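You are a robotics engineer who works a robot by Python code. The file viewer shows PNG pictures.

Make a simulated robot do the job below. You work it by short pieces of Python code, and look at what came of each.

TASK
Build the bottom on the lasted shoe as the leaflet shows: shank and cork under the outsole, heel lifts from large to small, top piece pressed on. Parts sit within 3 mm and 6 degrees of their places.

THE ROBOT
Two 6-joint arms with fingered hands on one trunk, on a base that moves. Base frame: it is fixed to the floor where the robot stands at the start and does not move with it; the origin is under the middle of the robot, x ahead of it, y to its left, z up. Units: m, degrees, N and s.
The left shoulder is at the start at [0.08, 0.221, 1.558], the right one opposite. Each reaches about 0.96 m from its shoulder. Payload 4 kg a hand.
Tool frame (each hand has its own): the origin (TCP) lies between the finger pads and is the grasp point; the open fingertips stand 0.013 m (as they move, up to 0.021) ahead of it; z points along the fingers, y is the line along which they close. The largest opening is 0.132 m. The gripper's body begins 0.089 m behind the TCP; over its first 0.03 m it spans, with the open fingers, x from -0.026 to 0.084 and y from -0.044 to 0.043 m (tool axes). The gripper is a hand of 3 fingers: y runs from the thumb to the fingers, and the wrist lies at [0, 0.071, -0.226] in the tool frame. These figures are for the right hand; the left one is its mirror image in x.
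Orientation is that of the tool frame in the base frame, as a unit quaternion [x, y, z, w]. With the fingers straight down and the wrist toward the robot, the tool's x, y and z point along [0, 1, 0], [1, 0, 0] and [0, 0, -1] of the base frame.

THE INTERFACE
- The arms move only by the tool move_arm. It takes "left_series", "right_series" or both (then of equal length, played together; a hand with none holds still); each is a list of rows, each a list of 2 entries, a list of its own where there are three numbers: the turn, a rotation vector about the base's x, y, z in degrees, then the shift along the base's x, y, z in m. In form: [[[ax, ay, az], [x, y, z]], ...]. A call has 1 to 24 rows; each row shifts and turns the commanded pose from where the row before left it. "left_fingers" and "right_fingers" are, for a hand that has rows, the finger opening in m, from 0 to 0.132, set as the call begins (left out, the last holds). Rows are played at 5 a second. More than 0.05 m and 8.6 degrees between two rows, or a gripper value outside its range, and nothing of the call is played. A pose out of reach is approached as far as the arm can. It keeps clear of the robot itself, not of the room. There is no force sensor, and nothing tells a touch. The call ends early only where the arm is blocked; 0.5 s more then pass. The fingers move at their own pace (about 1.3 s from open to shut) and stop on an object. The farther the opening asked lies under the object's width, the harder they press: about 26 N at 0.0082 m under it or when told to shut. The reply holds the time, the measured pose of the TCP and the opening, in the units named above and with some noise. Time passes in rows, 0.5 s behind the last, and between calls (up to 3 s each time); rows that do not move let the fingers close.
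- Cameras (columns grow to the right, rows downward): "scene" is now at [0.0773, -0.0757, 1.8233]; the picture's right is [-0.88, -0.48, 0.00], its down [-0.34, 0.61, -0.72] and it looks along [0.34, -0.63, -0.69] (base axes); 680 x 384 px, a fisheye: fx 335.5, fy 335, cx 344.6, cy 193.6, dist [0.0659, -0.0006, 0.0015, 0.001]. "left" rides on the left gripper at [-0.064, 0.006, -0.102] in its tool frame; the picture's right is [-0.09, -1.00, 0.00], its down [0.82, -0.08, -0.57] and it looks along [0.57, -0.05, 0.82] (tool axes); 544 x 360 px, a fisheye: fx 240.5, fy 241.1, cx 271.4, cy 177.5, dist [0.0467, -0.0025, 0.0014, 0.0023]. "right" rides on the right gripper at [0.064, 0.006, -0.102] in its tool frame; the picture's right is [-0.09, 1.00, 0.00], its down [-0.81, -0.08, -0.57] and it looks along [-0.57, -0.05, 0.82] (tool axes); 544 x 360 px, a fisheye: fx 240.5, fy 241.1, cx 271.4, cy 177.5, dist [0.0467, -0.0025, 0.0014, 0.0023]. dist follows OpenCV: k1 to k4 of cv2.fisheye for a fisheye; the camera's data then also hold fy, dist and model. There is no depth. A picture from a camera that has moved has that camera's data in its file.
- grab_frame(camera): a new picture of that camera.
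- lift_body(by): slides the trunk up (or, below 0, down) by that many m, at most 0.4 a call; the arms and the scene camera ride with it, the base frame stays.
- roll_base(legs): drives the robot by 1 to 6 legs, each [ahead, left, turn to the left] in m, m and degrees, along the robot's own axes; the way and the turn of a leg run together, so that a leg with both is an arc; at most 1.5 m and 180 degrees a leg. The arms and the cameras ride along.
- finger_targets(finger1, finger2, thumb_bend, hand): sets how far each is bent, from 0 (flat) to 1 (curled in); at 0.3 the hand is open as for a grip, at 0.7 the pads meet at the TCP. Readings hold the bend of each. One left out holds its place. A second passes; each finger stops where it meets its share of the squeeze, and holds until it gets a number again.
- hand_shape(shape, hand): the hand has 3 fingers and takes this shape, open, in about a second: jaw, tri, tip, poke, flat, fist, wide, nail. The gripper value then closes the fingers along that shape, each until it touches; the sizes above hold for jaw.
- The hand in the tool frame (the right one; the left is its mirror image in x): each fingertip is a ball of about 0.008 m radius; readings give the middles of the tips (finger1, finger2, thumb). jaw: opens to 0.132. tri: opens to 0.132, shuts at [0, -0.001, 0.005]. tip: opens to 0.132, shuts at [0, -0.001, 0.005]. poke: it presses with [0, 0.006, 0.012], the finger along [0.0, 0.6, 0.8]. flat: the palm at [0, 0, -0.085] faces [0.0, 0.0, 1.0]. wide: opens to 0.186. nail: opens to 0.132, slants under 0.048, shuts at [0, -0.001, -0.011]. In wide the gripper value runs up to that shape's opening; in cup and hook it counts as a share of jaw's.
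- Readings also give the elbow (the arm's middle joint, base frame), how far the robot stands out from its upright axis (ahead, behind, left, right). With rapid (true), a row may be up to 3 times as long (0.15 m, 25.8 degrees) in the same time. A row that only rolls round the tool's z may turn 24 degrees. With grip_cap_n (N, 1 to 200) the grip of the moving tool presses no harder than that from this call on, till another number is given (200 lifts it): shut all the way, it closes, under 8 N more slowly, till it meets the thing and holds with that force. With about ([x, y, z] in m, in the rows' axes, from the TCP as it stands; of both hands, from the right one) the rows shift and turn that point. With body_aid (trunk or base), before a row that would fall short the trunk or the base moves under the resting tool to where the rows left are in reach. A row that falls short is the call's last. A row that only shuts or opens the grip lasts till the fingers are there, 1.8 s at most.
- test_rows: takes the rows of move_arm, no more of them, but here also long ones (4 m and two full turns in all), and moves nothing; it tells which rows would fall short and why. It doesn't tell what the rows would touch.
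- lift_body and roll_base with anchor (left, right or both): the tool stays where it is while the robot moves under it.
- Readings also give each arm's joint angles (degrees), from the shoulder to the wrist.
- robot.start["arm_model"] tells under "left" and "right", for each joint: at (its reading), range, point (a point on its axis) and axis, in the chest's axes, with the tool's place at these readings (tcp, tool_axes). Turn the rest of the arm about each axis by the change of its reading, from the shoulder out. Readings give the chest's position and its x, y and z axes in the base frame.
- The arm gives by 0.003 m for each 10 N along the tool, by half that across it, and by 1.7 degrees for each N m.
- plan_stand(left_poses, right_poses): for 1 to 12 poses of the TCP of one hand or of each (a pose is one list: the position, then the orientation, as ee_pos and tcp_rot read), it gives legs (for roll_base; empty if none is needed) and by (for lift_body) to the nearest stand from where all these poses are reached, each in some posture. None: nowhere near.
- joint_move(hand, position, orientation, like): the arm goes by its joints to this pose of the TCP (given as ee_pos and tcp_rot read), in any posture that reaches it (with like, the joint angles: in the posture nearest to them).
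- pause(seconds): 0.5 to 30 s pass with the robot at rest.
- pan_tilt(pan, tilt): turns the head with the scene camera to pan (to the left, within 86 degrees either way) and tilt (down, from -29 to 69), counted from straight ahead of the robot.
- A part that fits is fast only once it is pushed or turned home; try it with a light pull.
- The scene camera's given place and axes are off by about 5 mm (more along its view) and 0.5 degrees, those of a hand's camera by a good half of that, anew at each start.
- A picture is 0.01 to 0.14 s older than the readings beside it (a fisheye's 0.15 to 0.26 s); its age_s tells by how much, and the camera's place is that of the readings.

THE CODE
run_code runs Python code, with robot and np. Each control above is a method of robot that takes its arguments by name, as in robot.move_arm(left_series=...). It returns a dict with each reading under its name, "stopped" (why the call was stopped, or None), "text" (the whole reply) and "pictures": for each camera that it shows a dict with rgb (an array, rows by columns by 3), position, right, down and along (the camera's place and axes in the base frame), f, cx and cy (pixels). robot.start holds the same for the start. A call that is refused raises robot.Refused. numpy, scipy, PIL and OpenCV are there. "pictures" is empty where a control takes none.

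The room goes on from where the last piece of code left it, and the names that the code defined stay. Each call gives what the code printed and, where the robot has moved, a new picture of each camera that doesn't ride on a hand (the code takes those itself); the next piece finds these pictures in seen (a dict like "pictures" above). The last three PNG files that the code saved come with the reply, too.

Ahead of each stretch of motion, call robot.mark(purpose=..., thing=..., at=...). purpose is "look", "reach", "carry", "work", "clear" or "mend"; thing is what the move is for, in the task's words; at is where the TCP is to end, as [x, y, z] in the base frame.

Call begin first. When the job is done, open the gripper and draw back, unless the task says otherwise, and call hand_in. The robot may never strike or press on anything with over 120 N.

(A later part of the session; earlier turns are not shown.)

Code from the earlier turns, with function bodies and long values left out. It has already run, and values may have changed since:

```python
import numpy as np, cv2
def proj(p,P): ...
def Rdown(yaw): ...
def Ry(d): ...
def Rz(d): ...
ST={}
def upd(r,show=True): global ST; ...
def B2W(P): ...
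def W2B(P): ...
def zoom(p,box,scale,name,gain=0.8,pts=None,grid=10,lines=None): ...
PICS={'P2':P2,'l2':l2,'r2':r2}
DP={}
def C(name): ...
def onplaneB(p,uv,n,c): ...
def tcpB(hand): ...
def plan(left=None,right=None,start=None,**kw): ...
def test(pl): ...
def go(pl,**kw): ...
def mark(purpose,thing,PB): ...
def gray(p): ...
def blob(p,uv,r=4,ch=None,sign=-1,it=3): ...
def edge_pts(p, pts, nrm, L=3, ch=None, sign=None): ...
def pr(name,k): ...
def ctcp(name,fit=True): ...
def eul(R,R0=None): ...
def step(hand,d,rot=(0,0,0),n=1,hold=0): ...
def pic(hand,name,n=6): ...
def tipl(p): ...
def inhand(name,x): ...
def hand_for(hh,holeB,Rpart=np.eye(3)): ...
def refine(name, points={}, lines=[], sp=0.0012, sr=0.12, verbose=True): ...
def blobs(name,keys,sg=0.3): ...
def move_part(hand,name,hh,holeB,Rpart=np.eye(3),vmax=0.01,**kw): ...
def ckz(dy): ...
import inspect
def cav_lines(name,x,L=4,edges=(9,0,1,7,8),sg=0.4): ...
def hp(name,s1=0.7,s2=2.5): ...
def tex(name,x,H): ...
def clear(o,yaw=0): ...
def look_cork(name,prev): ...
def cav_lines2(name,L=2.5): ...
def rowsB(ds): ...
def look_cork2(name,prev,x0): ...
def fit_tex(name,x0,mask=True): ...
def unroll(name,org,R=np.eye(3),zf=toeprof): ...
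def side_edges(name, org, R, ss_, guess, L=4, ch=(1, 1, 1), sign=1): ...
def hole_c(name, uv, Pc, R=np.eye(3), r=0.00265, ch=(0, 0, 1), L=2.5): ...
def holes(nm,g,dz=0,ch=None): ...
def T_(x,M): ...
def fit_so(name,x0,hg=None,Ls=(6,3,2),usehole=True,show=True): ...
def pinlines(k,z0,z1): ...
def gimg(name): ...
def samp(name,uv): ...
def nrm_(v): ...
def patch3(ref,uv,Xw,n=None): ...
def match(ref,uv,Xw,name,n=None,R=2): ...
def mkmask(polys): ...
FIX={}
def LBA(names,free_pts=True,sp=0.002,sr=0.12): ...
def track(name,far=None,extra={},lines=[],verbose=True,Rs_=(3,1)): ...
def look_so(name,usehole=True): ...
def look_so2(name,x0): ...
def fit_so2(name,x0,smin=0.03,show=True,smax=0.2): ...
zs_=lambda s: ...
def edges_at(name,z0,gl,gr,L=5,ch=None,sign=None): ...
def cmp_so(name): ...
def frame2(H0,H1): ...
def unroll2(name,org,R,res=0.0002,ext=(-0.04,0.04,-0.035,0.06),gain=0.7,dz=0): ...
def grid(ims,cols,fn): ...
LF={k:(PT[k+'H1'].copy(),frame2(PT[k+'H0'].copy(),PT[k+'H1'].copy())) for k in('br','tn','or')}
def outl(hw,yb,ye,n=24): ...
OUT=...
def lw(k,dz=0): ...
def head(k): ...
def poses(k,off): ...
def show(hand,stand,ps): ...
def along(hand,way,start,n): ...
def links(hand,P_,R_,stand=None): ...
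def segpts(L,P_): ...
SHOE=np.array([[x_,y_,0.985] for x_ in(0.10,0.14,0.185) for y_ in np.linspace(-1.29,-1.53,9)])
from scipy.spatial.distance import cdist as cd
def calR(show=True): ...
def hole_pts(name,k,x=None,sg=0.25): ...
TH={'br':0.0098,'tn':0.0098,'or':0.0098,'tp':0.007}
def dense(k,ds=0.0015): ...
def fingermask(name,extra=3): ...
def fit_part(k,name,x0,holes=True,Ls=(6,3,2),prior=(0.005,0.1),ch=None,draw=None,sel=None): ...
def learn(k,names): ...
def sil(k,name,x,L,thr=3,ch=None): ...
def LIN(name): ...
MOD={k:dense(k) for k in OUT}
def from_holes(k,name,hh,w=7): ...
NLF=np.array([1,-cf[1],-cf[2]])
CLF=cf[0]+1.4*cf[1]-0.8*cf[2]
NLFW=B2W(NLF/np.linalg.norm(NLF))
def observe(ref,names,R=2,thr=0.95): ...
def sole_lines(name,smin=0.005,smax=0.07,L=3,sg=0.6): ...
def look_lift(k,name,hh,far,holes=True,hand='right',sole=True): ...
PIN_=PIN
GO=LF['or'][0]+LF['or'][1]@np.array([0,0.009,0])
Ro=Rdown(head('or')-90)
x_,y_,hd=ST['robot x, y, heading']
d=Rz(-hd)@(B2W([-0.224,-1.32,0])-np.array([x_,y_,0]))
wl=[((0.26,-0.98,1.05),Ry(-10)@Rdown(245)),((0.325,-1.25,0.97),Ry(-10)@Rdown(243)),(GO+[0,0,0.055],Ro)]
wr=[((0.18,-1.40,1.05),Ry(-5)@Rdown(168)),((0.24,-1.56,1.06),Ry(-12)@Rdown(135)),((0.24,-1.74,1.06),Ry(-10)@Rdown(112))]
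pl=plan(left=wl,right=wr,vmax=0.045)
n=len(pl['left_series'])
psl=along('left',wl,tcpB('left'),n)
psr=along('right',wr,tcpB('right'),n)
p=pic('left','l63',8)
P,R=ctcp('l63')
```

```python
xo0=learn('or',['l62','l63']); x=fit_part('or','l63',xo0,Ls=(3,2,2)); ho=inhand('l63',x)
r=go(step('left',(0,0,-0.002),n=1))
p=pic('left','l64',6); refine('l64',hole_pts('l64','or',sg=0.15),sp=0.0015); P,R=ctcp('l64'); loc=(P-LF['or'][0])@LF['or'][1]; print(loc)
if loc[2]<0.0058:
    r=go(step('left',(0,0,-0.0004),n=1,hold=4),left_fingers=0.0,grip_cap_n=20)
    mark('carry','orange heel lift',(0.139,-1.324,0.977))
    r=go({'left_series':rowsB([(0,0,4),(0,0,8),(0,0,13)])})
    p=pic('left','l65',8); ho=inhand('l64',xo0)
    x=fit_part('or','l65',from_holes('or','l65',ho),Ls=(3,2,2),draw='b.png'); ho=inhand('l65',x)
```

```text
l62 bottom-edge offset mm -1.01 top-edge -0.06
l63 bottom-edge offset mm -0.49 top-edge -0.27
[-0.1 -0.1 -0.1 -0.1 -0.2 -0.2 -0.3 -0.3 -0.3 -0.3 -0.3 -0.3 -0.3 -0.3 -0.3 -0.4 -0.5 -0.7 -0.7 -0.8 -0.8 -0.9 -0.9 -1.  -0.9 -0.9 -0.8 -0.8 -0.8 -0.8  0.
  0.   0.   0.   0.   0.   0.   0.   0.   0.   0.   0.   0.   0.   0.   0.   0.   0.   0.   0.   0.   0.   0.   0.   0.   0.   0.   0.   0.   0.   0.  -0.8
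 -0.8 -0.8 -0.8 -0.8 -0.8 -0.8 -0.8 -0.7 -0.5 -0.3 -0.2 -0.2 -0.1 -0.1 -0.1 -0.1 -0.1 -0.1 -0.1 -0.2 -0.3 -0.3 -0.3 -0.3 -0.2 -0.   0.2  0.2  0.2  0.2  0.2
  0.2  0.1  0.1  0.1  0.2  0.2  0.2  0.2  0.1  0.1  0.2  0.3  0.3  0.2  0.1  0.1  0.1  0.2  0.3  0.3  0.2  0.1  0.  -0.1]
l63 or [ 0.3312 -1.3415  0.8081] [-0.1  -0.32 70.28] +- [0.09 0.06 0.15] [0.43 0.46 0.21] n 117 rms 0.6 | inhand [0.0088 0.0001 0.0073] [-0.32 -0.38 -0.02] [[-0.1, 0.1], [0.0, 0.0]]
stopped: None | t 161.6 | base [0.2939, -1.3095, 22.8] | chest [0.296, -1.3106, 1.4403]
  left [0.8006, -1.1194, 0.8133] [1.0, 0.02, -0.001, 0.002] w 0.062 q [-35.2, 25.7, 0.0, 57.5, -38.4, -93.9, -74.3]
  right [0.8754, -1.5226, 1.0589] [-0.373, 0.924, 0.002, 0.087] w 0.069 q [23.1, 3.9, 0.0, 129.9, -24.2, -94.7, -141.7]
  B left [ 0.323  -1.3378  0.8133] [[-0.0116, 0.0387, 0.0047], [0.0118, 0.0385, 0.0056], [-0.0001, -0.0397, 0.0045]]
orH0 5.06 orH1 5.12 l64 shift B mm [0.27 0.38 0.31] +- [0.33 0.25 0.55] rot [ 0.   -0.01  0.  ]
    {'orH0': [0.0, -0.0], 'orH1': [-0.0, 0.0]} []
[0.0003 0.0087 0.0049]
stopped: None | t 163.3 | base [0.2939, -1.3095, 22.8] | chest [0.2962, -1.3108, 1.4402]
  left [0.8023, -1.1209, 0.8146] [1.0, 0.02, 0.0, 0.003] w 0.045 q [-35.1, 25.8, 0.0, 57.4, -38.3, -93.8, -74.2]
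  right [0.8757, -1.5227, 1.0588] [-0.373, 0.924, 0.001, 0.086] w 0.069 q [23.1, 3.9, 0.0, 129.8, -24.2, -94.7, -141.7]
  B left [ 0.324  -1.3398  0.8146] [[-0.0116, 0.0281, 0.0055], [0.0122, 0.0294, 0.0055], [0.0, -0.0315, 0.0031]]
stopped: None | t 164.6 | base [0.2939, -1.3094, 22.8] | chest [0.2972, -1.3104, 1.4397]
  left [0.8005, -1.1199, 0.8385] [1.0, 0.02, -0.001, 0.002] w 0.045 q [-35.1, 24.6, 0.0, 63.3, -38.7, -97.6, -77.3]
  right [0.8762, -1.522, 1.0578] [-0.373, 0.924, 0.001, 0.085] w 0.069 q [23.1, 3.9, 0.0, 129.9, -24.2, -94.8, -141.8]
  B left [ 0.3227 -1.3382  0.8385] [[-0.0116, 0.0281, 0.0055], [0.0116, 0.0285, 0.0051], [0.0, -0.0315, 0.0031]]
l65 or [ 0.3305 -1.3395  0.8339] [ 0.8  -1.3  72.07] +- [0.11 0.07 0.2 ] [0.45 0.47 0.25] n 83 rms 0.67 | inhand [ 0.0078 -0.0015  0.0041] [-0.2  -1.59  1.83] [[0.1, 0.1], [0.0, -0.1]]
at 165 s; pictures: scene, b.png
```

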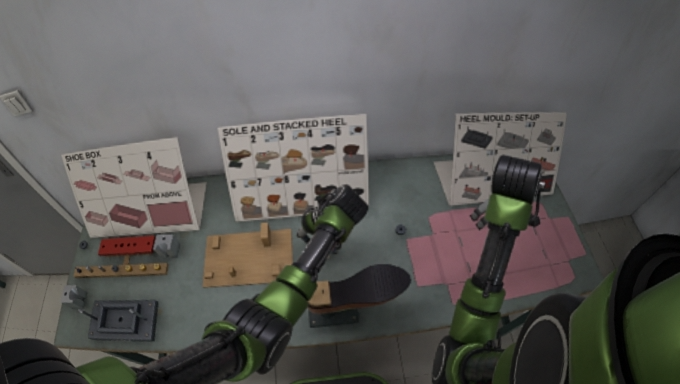

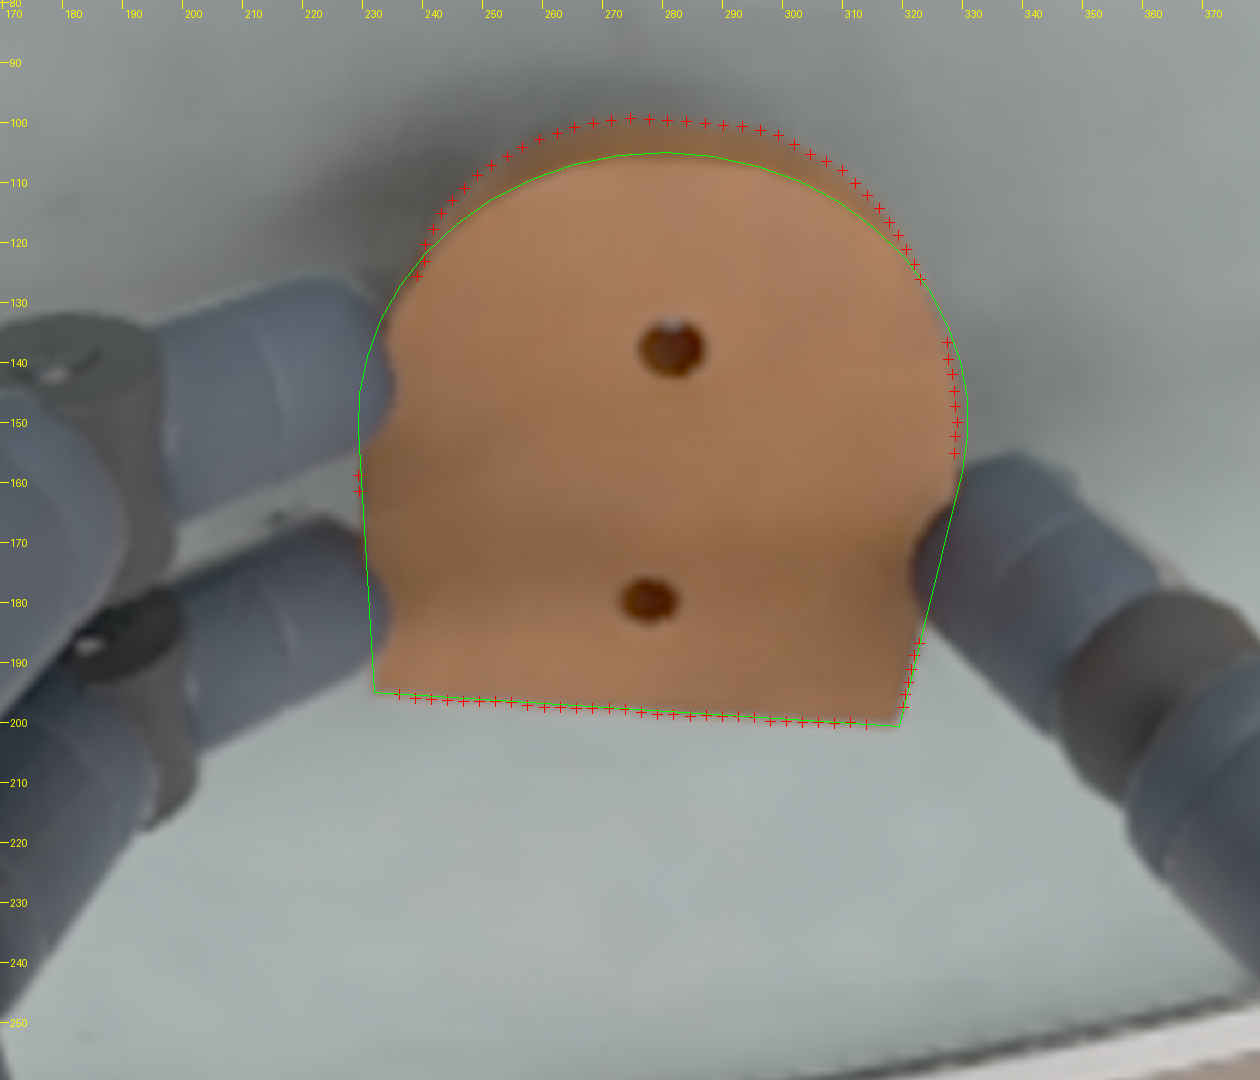

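```python
src=inspect.getsource(learn).replace("w=ok*kk**2*(A[:,2]==0)","w=ok*kk**2"); exec(src.replace('def learn','def learn2'))
MOD['or']=dense('or'); learn2('or',['l63','l64']); learn2('or',['l63','l64'])
for nm in('l63','l64'): fit_part('or',nm,xo0,Ls=(2,2))
x=fit_part('or','l65',from_holes('or','l65',ho),Ls=(3,2,2)); ho=inhand('l65',x)
zoom(PICS['l57'],(0,0,544,360),2.5,'a.png',grid=20,gain=0.7)
```

```text
l63 bottom-edge offset mm -0.49 top-edge -0.27
l64 bottom-edge offset mm -0.39 top-edge -0.17
[-0.1 -0.1 -0.2 -0.2 -0.2 -0.2 -0.3 -0.3 -0.3 -0.3 -0.3 -0.3 -0.3 -0.2 -0.2 -0.3 -0.5 -0.6 -0.8 -0.9 -0.9 -1.  -1.  -1.  -0.9 -0.9 -0.9 -1.  -1.1 -1.  -0.7
 -0.4 -0.2 -0.1 -0.  -0.  -0.  -0.  -0.1 -0.1 -0.2 -0.4 -0.5 -0.6 -0.5 -0.4 -0.3 -0.1 -0.1 -0.   0.   0.   0.  -0.  -0.  -0.1 -0.2 -0.3 -0.6 -1.  -1.2 -1.2
 -1.3 -1.2 -1.1 -0.9 -0.7 -0.7 -0.7 -0.6 -0.4 -0.3 -0.2 -0.1 -0.1 -0.1 -0.1 -0.1 -0.2 -0.3 -0.3 -0.4 -0.4 -0.5 -0.5 -0.4 -0.3 -0.   0.1  0.1  0.1  0.1  0.2
  0.2  0.1  0.   0.1  0.2  0.2  0.2  0.1  0.1  0.1  0.1  0.2  0.2  0.1  0.   0.   0.1  0.2  0.2  0.1  0.1  0.1  0.1  0. ]
l63 bottom-edge offset mm -0.24 top-edge -0.06
l64 bottom-edge offset mm -0.14 top-edge 0.05
[-0.  -0.   0.   0.   0.   0.  -0.  -0.   0.   0.  -0.  -0.   0.   0.   0.   0.   0.   0.  -0.  -0.  -0.  -0.1 -0.1 -0.1 -0.   0.   0.  -0.  -0.2 -0.4 -0.6
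 -0.4 -0.2 -0.   0.   0.   0.   0.   0.   0.   0.   0.  -0.  -0.  -0.   0.   0.   0.   0.   0.   0.   0.   0.  -0.   0.  -0.  -0.3 -0.9 -1.1 -1.  -0.8 -0.6
 -0.5 -0.3 -0.2 -0.   0.  -0.  -0.  -0.   0.   0.   0.  -0.  -0.  -0.  -0.   0.  -0.  -0.  -0.  -0.  -0.  -0.  -0.  -0.   0.   0.1  0.1 -0.  -0.  -0.   0.
  0.  -0.  -0.1 -0.   0.   0.   0.  -0.  -0.  -0.   0.   0.   0.   0.  -0.  -0.   0.   0.   0.  -0.  -0.  -0.   0.   0. ]
l63 or [ 0.3309 -1.3414  0.8085] [-0.18  0.14 70.18] +- [0.08 0.05 0.14] [0.38 0.42 0.21] n 117 rms 0.44 | inhand [0.0085 0.0001 0.0069] [-0.14  0.01 -0.12] [[0.0, 0.0], [0.0, 0.0]]
l64 or [ 0.3307 -1.3414  0.8089] [ 0.21 -0.2  70.21] +- [0.08 0.05 0.14] [0.37 0.41 0.2 ] n 117 rms 0.46 | inhand [0.0086 0.0003 0.0047] [-0.   -0.46 -0.09] [[-0.0, -0.0], [-0.0, 0.1]]
l65 or [ 0.3301 -1.3395  0.8345] [ 1.05 -0.68 71.99] +- [0.1  0.07 0.18] [0.45 0.45 0.25] n 84 rms 0.61 | inhand [ 0.0075 -0.0014  0.0035] [ 0.32 -1.26  1.76] [[0.1, 0.1], [-0.1, -0.0]]
at 165 s; pictures: a.png
```

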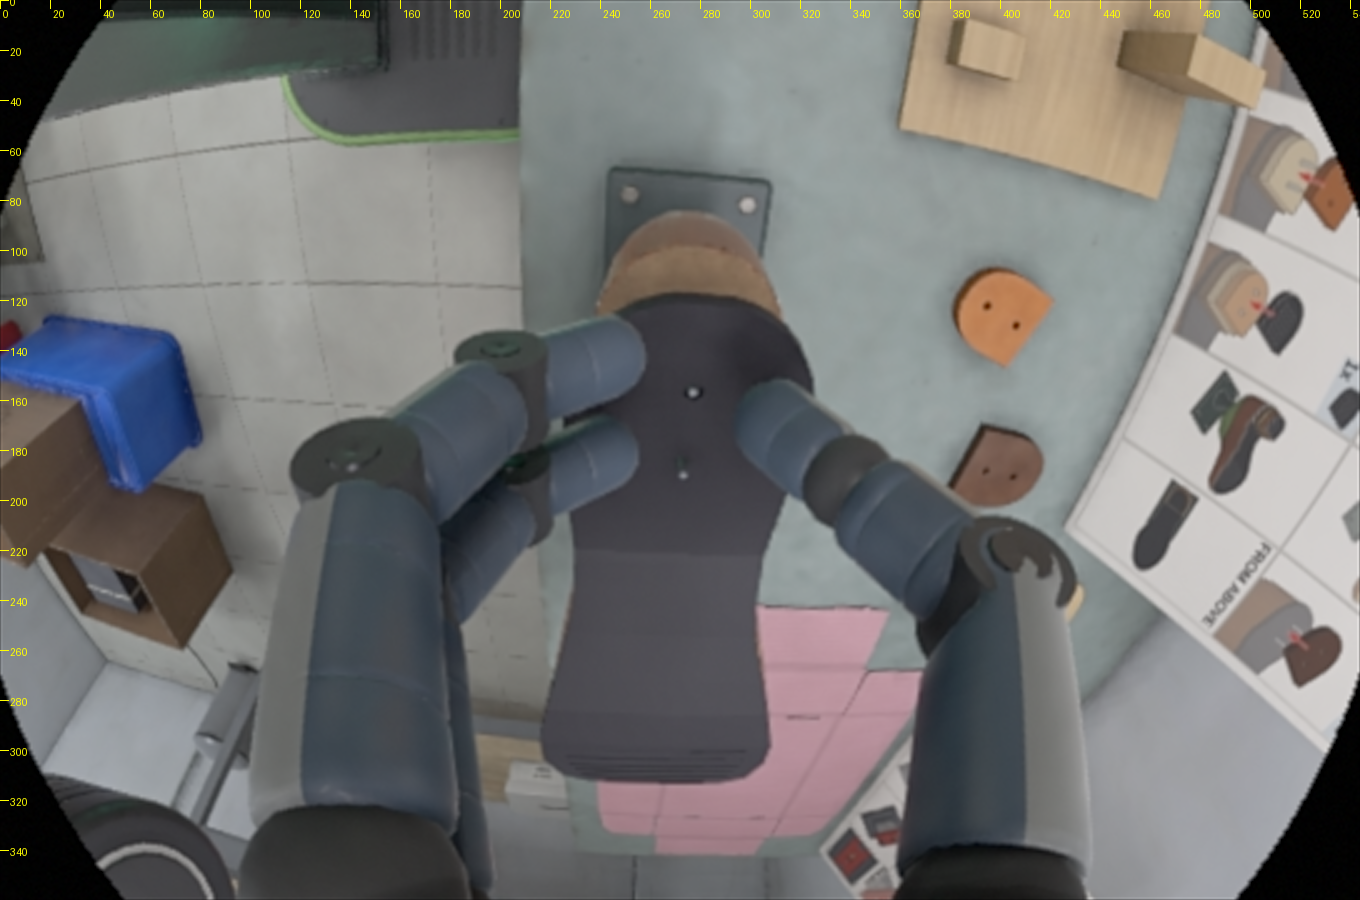

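```python
PIN=PIN_
ma=mkmask([[(440,205),(480,100),(500,45),(530,70),(536,270),(500,270),(445,225)]]); mb=mkmask([[(236,60),(316,62),(316,92),(292,92),(262,80),(236,92)],[(352,12),(470,12),(470,85),(352,60)],[(315,235),(358,235),(358,300),(350,345),(318,345)]]); mc=mkmask([[(14,100),(100,100),(104,160),(98,260),(85,300),(14,295)]])
g=gray(PICS['l57']).astype(np.float32); LM=[]; c=C('l57')
for mm,kind,cnt in((ma,'leaf',36),(mb,'table',28),(mc,'far',24)):
    for uv in cv2.goodFeaturesToTrack(g,cnt,0.004,8,mask=mm,blockSize=5)[:,0].astype(float):
        if kind=='leaf': X=B2W(onplaneB(c,uv[None],NLF,CLF)[0]); n=NLFW
        elif kind=='table': X=B2W(onplaneB(c,uv[None],(0,0,1),0.806)[0]); n=np.array([0,0,1.])
        else: X=B2W(onplaneB(c,uv[None],(0,0,1),0.25)[0]); n=None
        LM.append(dict(uv=uv,X=X,n=n,ref='l57',kind=kind))
def tipblobs(nm,keys=('pin0t','pin1t'),r=3.0,sg=0.3): return {k:(blob(PICS[nm],pr(nm,k),r,sign=1),sg) for k in keys}
OLD=['orH0','orH1','brH0','brH1']
for nm in('l57','l58','l59'):
    DP[nm]=np.zeros(6); b_=blobs(nm,OLD[:2] if nm=='l59' else OLD); refine(nm,b_,sp=0.002,verbose=False); b_.update(tipblobs(nm)); refine(nm,b_,sp=0.002); FIX[nm]=(b_,[])
FIX['l56']=({**blobs('l56',OLD+['tnH0','tnH1']),**tipblobs('l56',('pin0t',))},[]); FIX['l60']=(blobs('l60',OLD+['tnH0','tnH1']),[])
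NM=['l57','l58','l59','l56','l60','l48','l42']
observe('l57',['l58','l59'],3,0.9); LBA(NM[:3],'l57'); observe('l57',NM[1:],4,0.9); LBA(NM,'l57'); observe('l57',NM[1:],1,0.94); LBA(NM,'l57')
LM=[l for l in LM if len(l['obs'])>=3]; LML2=LM; print(len(LM),{k:sum(l['kind']==k for l in LM) for k in('leaf','table','far')})
for nm in('l57','l59'): print({k:(pr(nm,k)-uv).round(2).tolist() for k,(uv,sg) in FIX[nm][0].items()})
Pq,Rq=hand_for(ho,PIN+[0,0,0.0098+0.012]); print(Pq,eul(Rq,Rdown(180)))
pl=plan(left=[((0.30,-1.335,0.93),Ry(-5)@Rdown(235)),((0.235,-1.33,1.01),Ry(-4)@Rdown(205)),(Pq+[0.025,-0.002,0.014],Ry(-1)@Rz(5)@Rq),(Pq,Rq)],vmax=0.036); test(pl)
```

```text
l57 shift B mm [-0.21 -0.29 -0.77] +- [0.24 0.56 0.73] rot [-0.07 -0.04 -0.01]
    {'orH0': [-0.1, 0.1], 'orH1': [-0.1, -0.1], 'brH0': [0.2, 0.0], 'brH1': [0.0, 0.1], 'pin0t': [-0.0, 0.0], 'pin1t': [0.0, -0.1]} []
l58 shift B mm [ 0.23 -0.16  0.21] +- [0.22 0.52 0.65] rot [0.03 0.03 0.06]
    {'orH0': [0.0, 0.1], 'orH1': [-0.1, -0.1], 'brH0': [0.1, -0.2], 'brH1': [-0.0, 0.0], 'pin0t': [0.0, -0.0], 'pin1t': [-0.0, 0.1]} []
l59 shift B mm [-0.33 -0.3   0.46] +- [0.24 0.72 0.57] rot [-0.16 -0.08 -0.14]
    {'orH0': [0.1, 0.0], 'orH1': [-0.1, 0.2], 'pin0t': [0.1, -0.2], 'pin1t': [-0.1, 0.2]} []
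rms 0.42
l57 86 shift [-0.27 -0.15 -0.76] +- [0.17 0.36 0.45] rot [-0.13 -0.02  0.02] moved [-0.06  0.14  0.01]
l58 86 shift [ 0.17 -0.43  0.03] +- [0.15 0.35 0.41] rot [0.08 0.   0.07] moved [-0.05 -0.28 -0.18]
l59 82 shift [-0.13  0.12  0.93] +- [0.15 0.38 0.36] rot [-0.13 -0.06 -0.29] moved [0.2  0.42 0.47]
rms 0.58
l57 86 shift [-0.26 -0.39 -1.04] +- [0.12 0.19 0.26] rot [-0.09 -0.05 -0.01] moved [ 0.01 -0.24 -0.28]
l58 86 shift [ 0.2  -0.66 -0.17] +- [0.12 0.19 0.26] rot [ 0.12 -0.02  0.05] moved [ 0.03 -0.22 -0.2 ]
l59 83 shift [-0.1  -0.04  0.75] +- [0.11 0.2  0.23] rot [-0.1  -0.08 -0.32] moved [ 0.04 -0.17 -0.18]
l56 46 shift [-0.54  0.02 -1.78] +- [0.14 0.18 0.3 ] rot [-0.22  0.07  0.05] moved [ 0.02 -0.07  0.1 ]
l60 35 shift [0.69 0.55 0.17] +- [0.38 0.36 0.38] rot [0.12 0.   0.12] moved [-0.38  0.11  0.05]
l48 38 shift [-0.01  0.7   0.21] +- [0.17 0.16 0.22] rot [ 0.17 -0.1   0.06] moved [-0.1  -0.2   0.08]
l42 39 shift [-0.42 -0.13 -3.44] +- [0.21 0.2  0.26] rot [-0.07 -0.1   0.02] moved [-0.06  0.05  0.3 ]
rms 0.53
l57 86 shift [-0.27 -0.4  -1.04] +- [0.12 0.19 0.26] rot [-0.09 -0.05 -0.  ] moved [-0.01 -0.01 -0.  ]
l58 85 shift [ 0.2  -0.66 -0.18] +- [0.12 0.19 0.26] rot [ 0.11 -0.02  0.05] moved [-0.01 -0.01 -0.01]
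l59 82 shift [-0.1  -0.04  0.74] +- [0.11 0.2  0.23] rot [-0.11 -0.08 -0.31] moved [-0.    0.   -0.01]
l56 45 shift [-0.54  0.01 -1.8 ] +- [0.14 0.18 0.3 ] rot [-0.22  0.07  0.05] moved [ 0.   -0.01 -0.02]
l60 32 shift [0.7  0.61 0.14] +- [0.38 0.36 0.38] rot [0.11 0.   0.11] moved [ 0.01  0.06 -0.03]
l48 36 shift [-0.    0.72  0.22] +- [0.17 0.16 0.22] rot [ 0.17 -0.09  0.06] moved [0.01 0.02 0.01]
l42 39 shift [-0.42 -0.14 -3.44] +- [0.21 0.2  0.25] rot [-0.06 -0.1   0.02] moved [-0.   -0.01 -0.01]
83 {'leaf': 31, 'table': 28, 'far': 24}
{'orH0': [0.02, 0.07], 'orH1': [0.0, -0.14], 'brH0': [0.2, -0.03], 'brH1': [0.08, 0.05], 'pin0t': [0.06, -0.02], 'pin1t': [0.06, -0.06]}
{'orH0': [0.06, -0.07], 'orH1': [-0.12, 0.08], 'pin0t': [-0.05, -0.02], 'pin1t': [-0.13, 0.27]}
[ 0.1378 -1.3252  1.005 ] [-0.32  1.26 -1.76]
left rows 12 max [7.903 0.036] min margin 14.9 end q [ -46.   -5.    0.  130.  -26.  -95. -146.]
every row is in reach
left fingertips at the last pose, as now bent (base frame): [[0.594, -1.176, 0.998], [0.602, -1.199, 0.998], [0.654, -1.167, 0.999]]
at 165 s; pictures: scene
```

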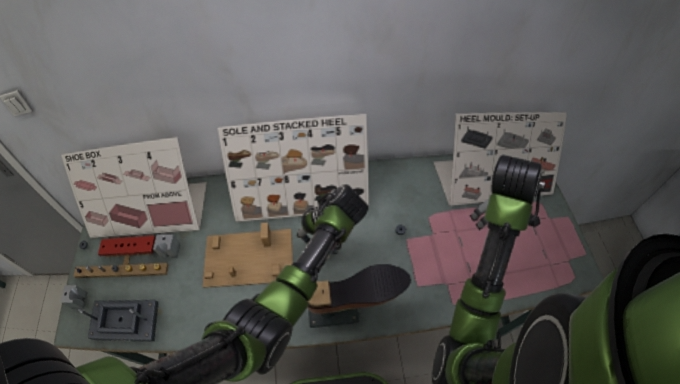

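```python
r=go(pl)
x66=look_lift('or','l66',ho,[],hand='left',sole=False)
zoom(PICS['l66'],(0,0,544,360),2.5,'a.png',grid=20,gain=0.7)
```

```text
stopped: None | t 167.5 | base [0.2939, -1.3095, 22.8] | chest [0.2954, -1.3101, 1.44]
  left [0.6243, -1.177, 1.0031] [0.819, -0.573, -0.002, 0.012] w 0.045 q [-46.4, -5.3, 0.0, 130.8, -25.4, -94.5, -145.2]
  right [0.8757, -1.5216, 1.0581] [-0.372, 0.924, 0.001, 0.085] w 0.069 q [23.1, 4.0, 0.0, 129.7, -24.3, -94.7, -141.7]
  B left [ 0.1379 -1.3252  1.0031] [[-0.0116, 0.0281, 0.0055], [0.0116, 0.0285, 0.0051], [0.0, -0.0315, 0.0031]]
l66 64 pts shift [-0.27 -1.47  0.49] +- [0.13 0.14 0.17] rot [ 0.3  -0.36  0.58] rms 0.7
l66 or [ 0.1406 -1.3332  1.0001] [-0.01 -0.39  0.34] +- [0.09 0.1  0.2 ] [0.43 0.54 0.35] n 84 rms 0.75 | inhand [ 0.0074 -0.0014  0.0033] [ 0.24 -1.23  1.64] [[0.3, 0.1], [0.3, 0.2]]
  tcp [ 0.1394 -1.3257  1.0033] bottom of H1 - pin mm [ 1.7 -0.4 10.6]  H0 [ 1.6 -0.4 10.6]
at 168 s; pictures: scene, b.png, a.png
```

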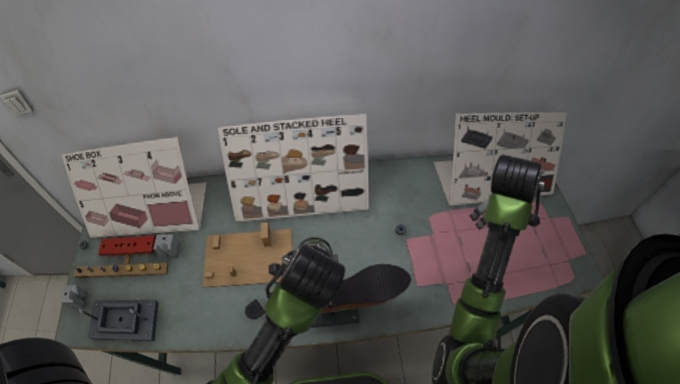

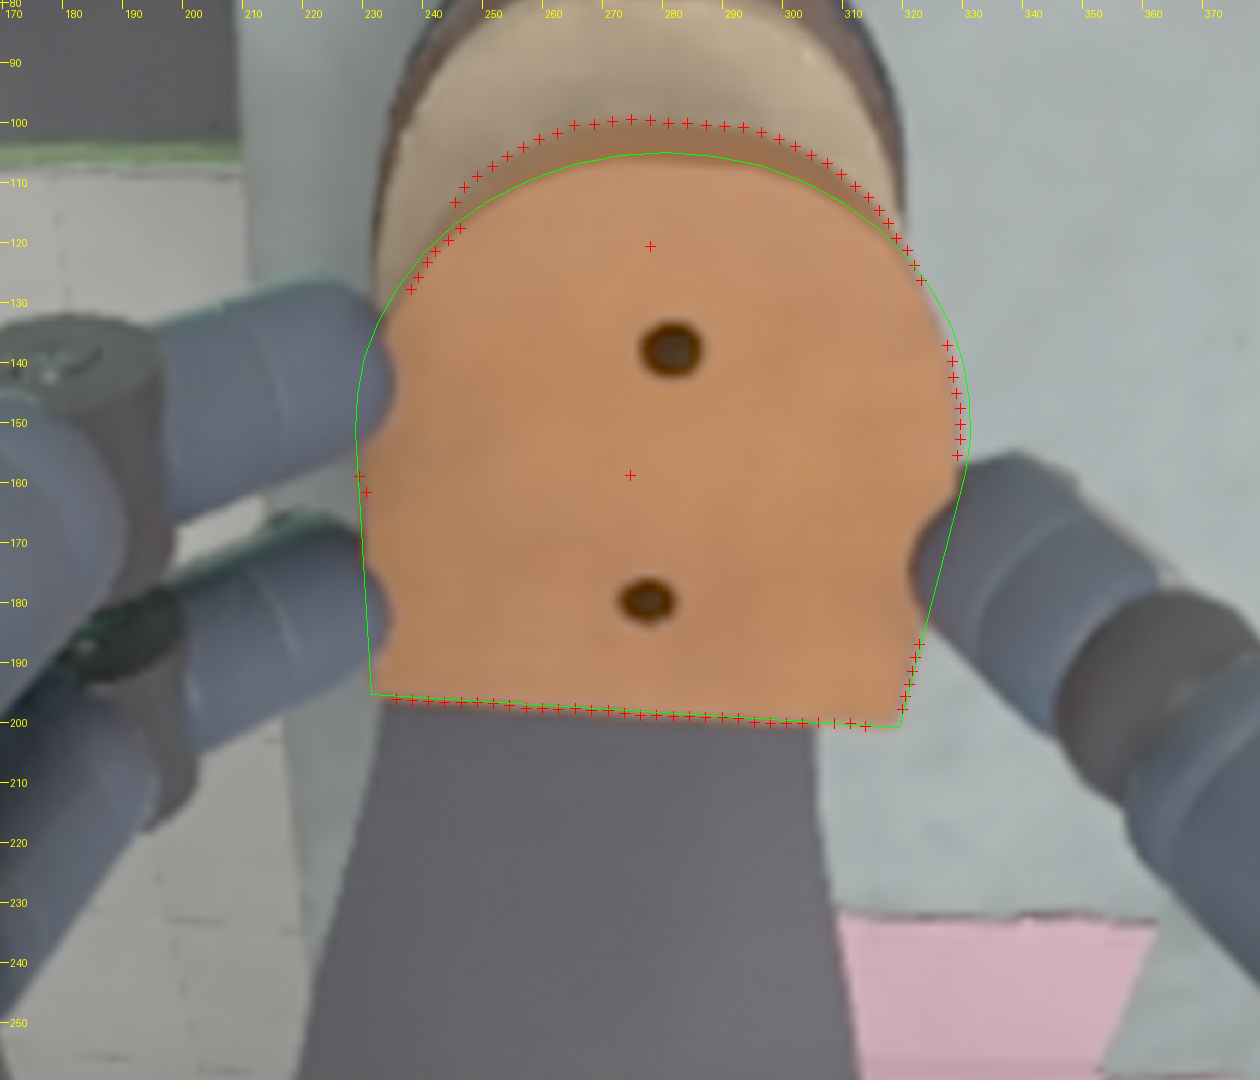

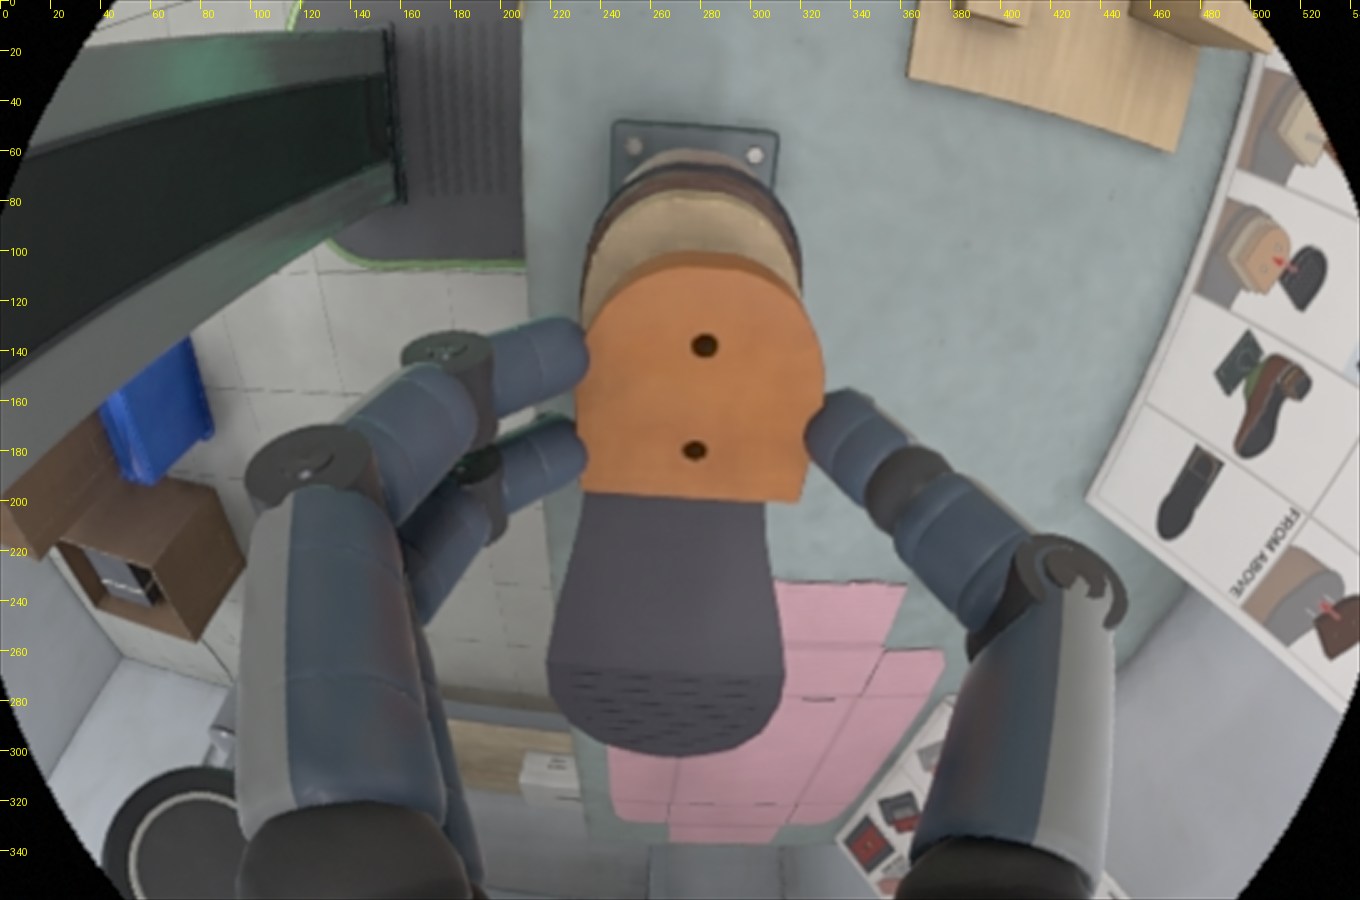

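```python
def stack_check(name,k,z,ymin=0.02,occl=None):
    c=C(name); A,N=MOD[k]; m=A[:,1]>ymin; A=A[m]+[PIN[0],PIN[1],z]; N=N[m]; uv=proj(c,B2W(A)); d=proj(c,B2W(A+N*0.001))-uv; kk=np.linalg.norm(d,axis=1); n=d/kk[:,None]
    q,st=edge_pts(PICS[name],uv,n,2.0,ch=(1,1,1),sign=-1); ok=(st>10)&fingermask(name)(uv)
    if occl is not None: ok&=np.array([cv2.pointPolygonTest(occl.astype(np.float32),(float(u),float(v)),True)<-3 for u,v in uv])
    e=((q-uv)*n).sum(1)/kk; sol=np.linalg.lstsq(np.c_[N[ok,:2],np.ones(ok.sum())],e[ok],rcond=None)[0]; s2=np.linalg.lstsq(N[ok,:2],e[ok],rcond=None)[0]
    print(name,k,'offset mm (free size)',sol.round(2),'(fixed size)',s2.round(2),ok.sum()); return q[ok]
def silpoly(name,k,x): return cv2.convexHull(proj(C(name),B2W(T_(x,np.vstack([OUT[k],OUT[k]-[0,0,TH[k]]])))).astype(np.float32))[:,0]
q=stack_check('l66','tn',0.9632,0.012,silpoly('l66','or',x66))
zoom(PICS['l66'],(220,55,335,135),11,'a.png',gain=0.7,pts=q,lines=[proj(C('l66'),B2W(OUT[k]+[PIN[0],PIN[1],z])) for k,z in(('tn',0.9632),)])
```

```text
l66 tn offset mm (free size) [-0.27  0.29  0.17] (fixed size) [-0.32  0.5 ] 51
at 168 s; pictures: a.png
```

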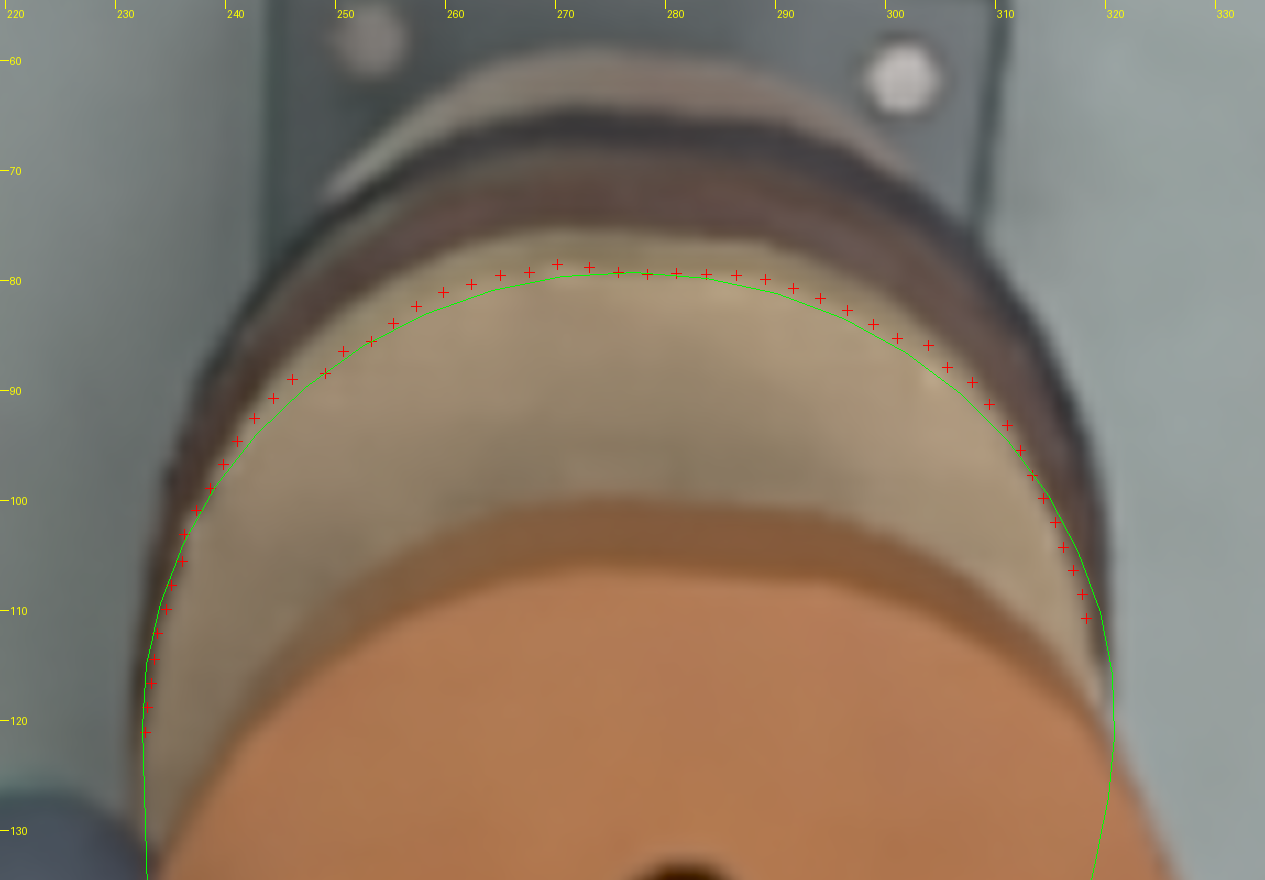

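```python
ho=inhand('l66',x66)
r=move_part('left','l66',ho,PIN+[0.0006,0,0.0098+0.002],vmax=0.005)
x67=look_lift('or','l67',ho,[],hand='left',sole=False); q=stack_check('l67','tn',0.9632,0.012,silpoly('l67','or',x67))
```

```text
delta mm [-1.   0.4 -8.6] rot [ 0.01  0.39 -0.34]
left rows 2 max [0.256 0.004] min margin 17.2 end q [ -46.   -5.    0.  129.  -26.  -93. -145.]
stopped: None | t 168.3 | base [0.2939, -1.3095, 22.8] | chest [0.2956, -1.3102, 1.44]
  left [0.6228, -1.178, 0.9942] [0.82, -0.573, -0.003, 0.013] w 0.045 q [-46.4, -6.1, 0.0, 129.9, -25.3, -93.2, -144.4]
  right [0.8757, -1.5217, 1.0581] [-0.372, 0.924, 0.001, 0.086] w 0.069 q [23.1, 3.9, 0.0, 129.8, -24.3, -94.7, -141.7]
  B left [ 0.1362 -1.3255  0.9942] [[-0.0116, 0.0281, 0.0055], [0.0116, 0.0285, 0.0051], [0.0, -0.0315, 0.0031]]
l67 65 pts shift [ 0.16 -0.19  0.83] +- [0.13 0.14 0.16] rot [0.15 0.01 0.11] rms 0.63
l67 or [ 0.1379 -1.3325  0.9919] [-0.1   0.15 -0.27] +- [0.08 0.11 0.2 ] [0.47 0.55 0.36] n 83 rms 0.75 | inhand [ 0.0074 -0.0014  0.0032] [ 0.3  -1.27  1.52] [[0.4, 0.2], [0.2, 0.2]]
  tcp [ 0.1368 -1.325   0.9951] bottom of H1 - pin mm [-1.   0.3  2.4]  H0 [-0.9  0.3  2.3]
l67 tn offset mm (free size) [-0.44  0.47  0.03] (fixed size) [-0.44  0.51] 42
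at 168 s; pictures: scene, b.png
```

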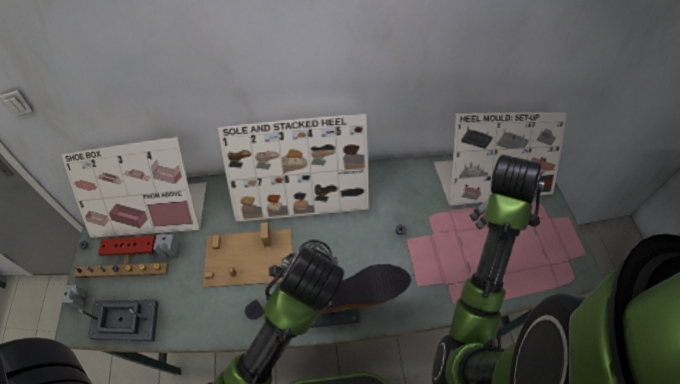

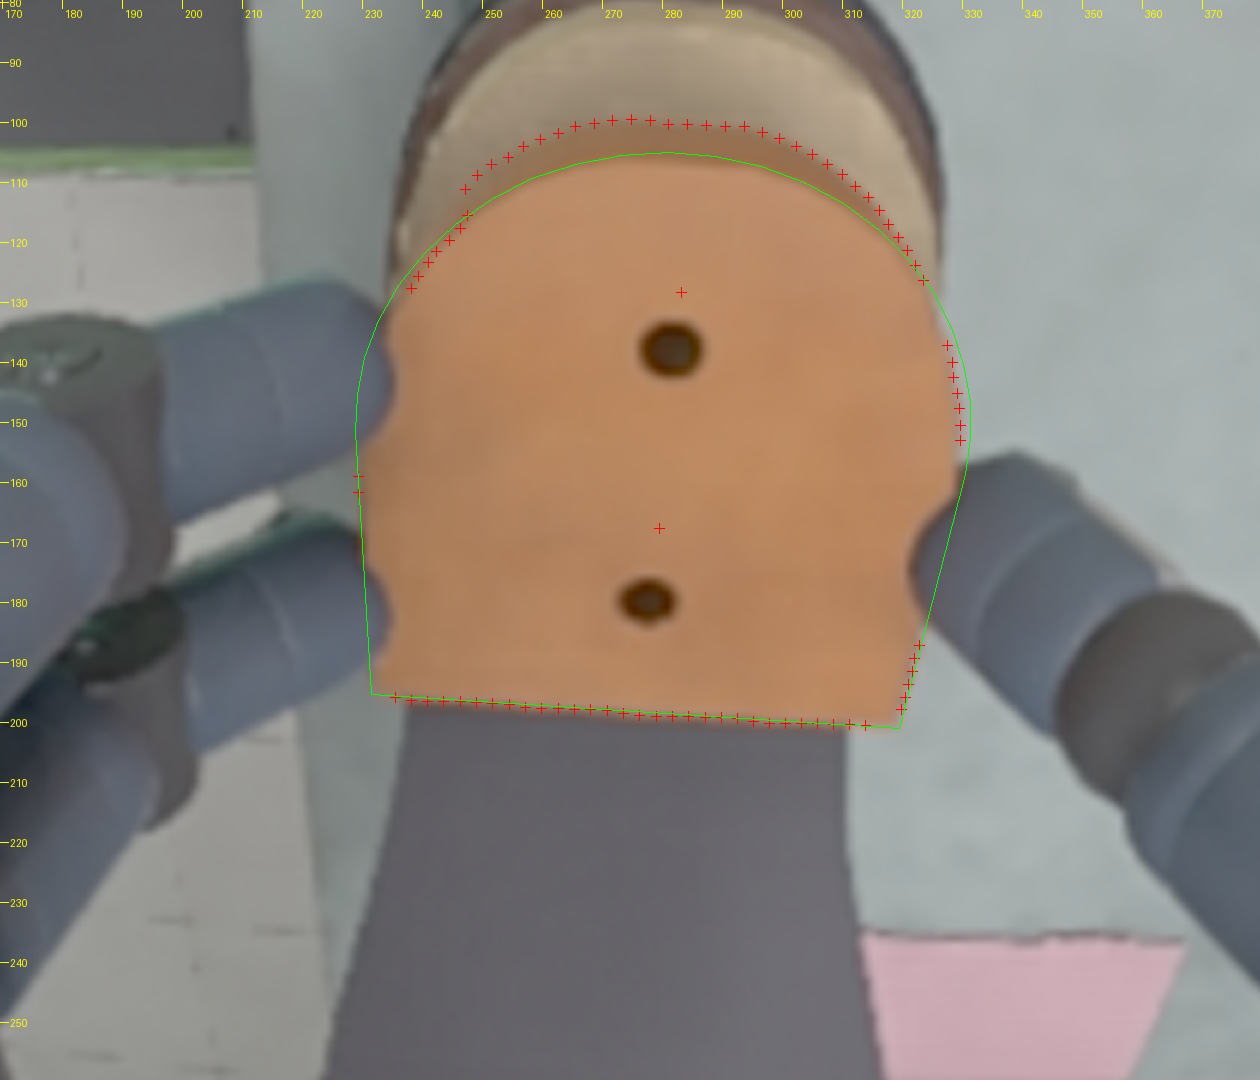

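```python
r=go({'left_series':rowsB([(0.9,-0.1,-1.0),(0,0,-2.0),(0,0,-2.5)])})
x68=look_lift('or','l68',ho,[],hand='left',sole=False)
```

```text
stopped: None | t 169.3 | base [0.2939, -1.3095, 22.8] | chest [0.2956, -1.3102, 1.44]
  left [0.6247, -1.1762, 0.9899] [0.82, -0.573, -0.003, 0.013] w 0.045 q [-46.2, -6.4, 0.0, 129.2, -25.2, -92.2, -144.1]
  right [0.8758, -1.5217, 1.0581] [-0.372, 0.924, 0.001, 0.086] w 0.069 q [23.1, 3.9, 0.0, 129.8, -24.3, -94.7, -141.7]
  B left [ 0.1386 -1.3246  0.9899] [[-0.0116, 0.0281, 0.0055], [0.0116, 0.0285, 0.0051], [0.0, -0.0315, 0.0031]]
l68 62 pts shift [-0.94 -0.71  0.41] +- [0.13 0.14 0.16] rot [ 0.11 -0.03  0.1 ] rms 0.64
l68 or [ 0.1389 -1.3329  0.9864] [-0.26  0.22 -0.23] +- [0.08 0.11 0.2 ] [0.44 0.54 0.35] n 82 rms 0.71 | inhand [ 0.0074 -0.0014  0.0032] [ 0.22 -1.15  1.54] [[0.3, 0.1], [0.2, 0.2]]
  tcp [ 0.1378 -1.3254  0.9896] bottom of H1 - pin mm [-0.1 -0.1 -3.1]  H0 [ 0.  -0.1 -3.2]
at 169 s; pictures: scene, b.png
```

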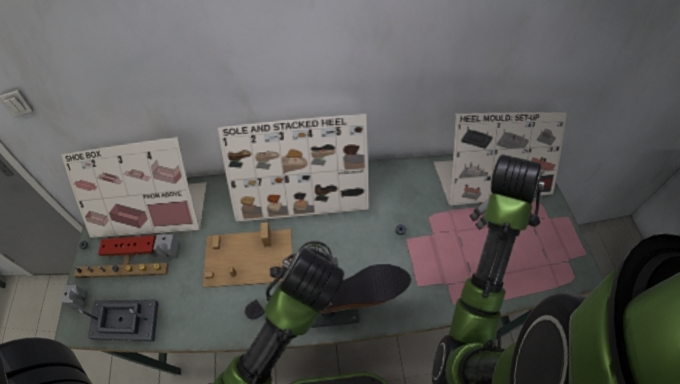

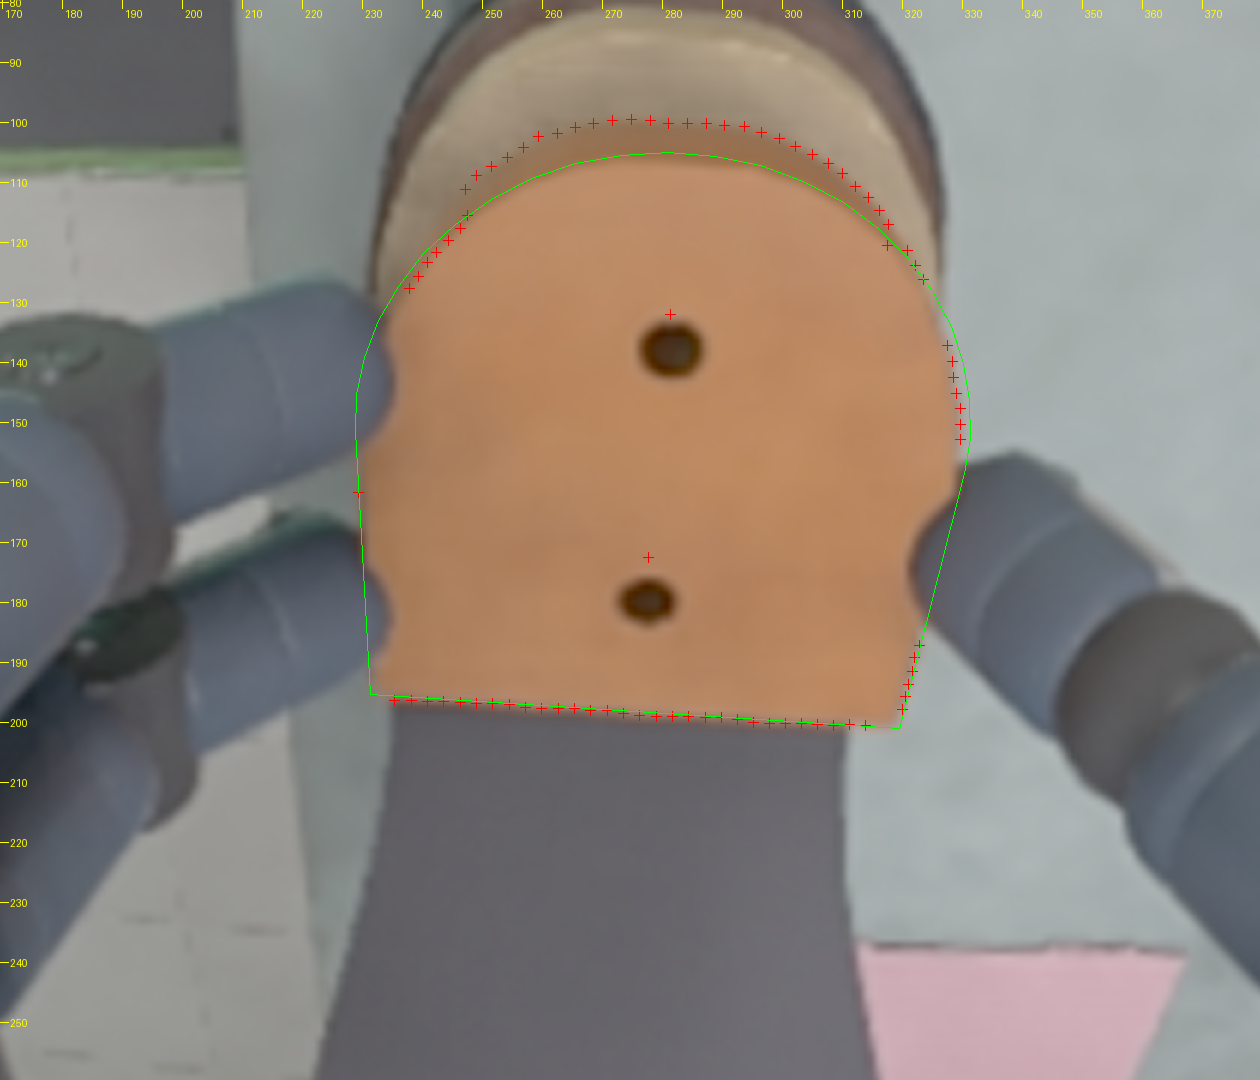

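```python
r=go({'left_series':rowsB([(0,0,-3),(0,0,-4.5),(0,0,-4.5),(0,0,-2.6)])})
x69=look_lift('or','l69',ho,[],hand='left',sole=False,holes=False)
```

```text
stopped: None | t 170.4 | base [0.2939, -1.3094, 22.8] | chest [0.2949, -1.3103, 1.4402]
  left [0.6231, -1.1777, 0.9782] [0.82, -0.572, -0.001, 0.012] w 0.045 q [-46.4, -7.3, 0.0, 127.9, -25.4, -90.1, -143.0]
  right [0.8752, -1.5224, 1.0593] [-0.372, 0.924, 0.001, 0.086] w 0.069 q [23.1, 3.9, 0.0, 129.7, -24.3, -94.7, -141.7]
  B left [ 0.1366 -1.3254  0.9782] [[-0.0116, 0.0281, 0.0055], [0.0116, 0.0285, 0.0051], [0.0, -0.0315, 0.0031]]
l69 58 pts shift [ 0.46 -0.56 -0.73] +- [0.13 0.14 0.17] rot [0.17 0.11 0.03] rms 0.64
l69 or [ 0.1386 -1.333   0.9743] [ 0.96  1.1  -1.  ] +- [0.11 0.13 0.33] [0.91 0.58 0.41] n 83 rms 0.75 | inhand [ 0.0074 -0.0016  0.003 ] [ 1.42 -0.22  0.79] None
  tcp [ 0.1374 -1.3255  0.9772] bottom of H1 - pin mm [ -0.5  -0.  -15.2]  H0 [ -0.1  -0.1 -14.8]
at 170 s; pictures: scene, b.png
```

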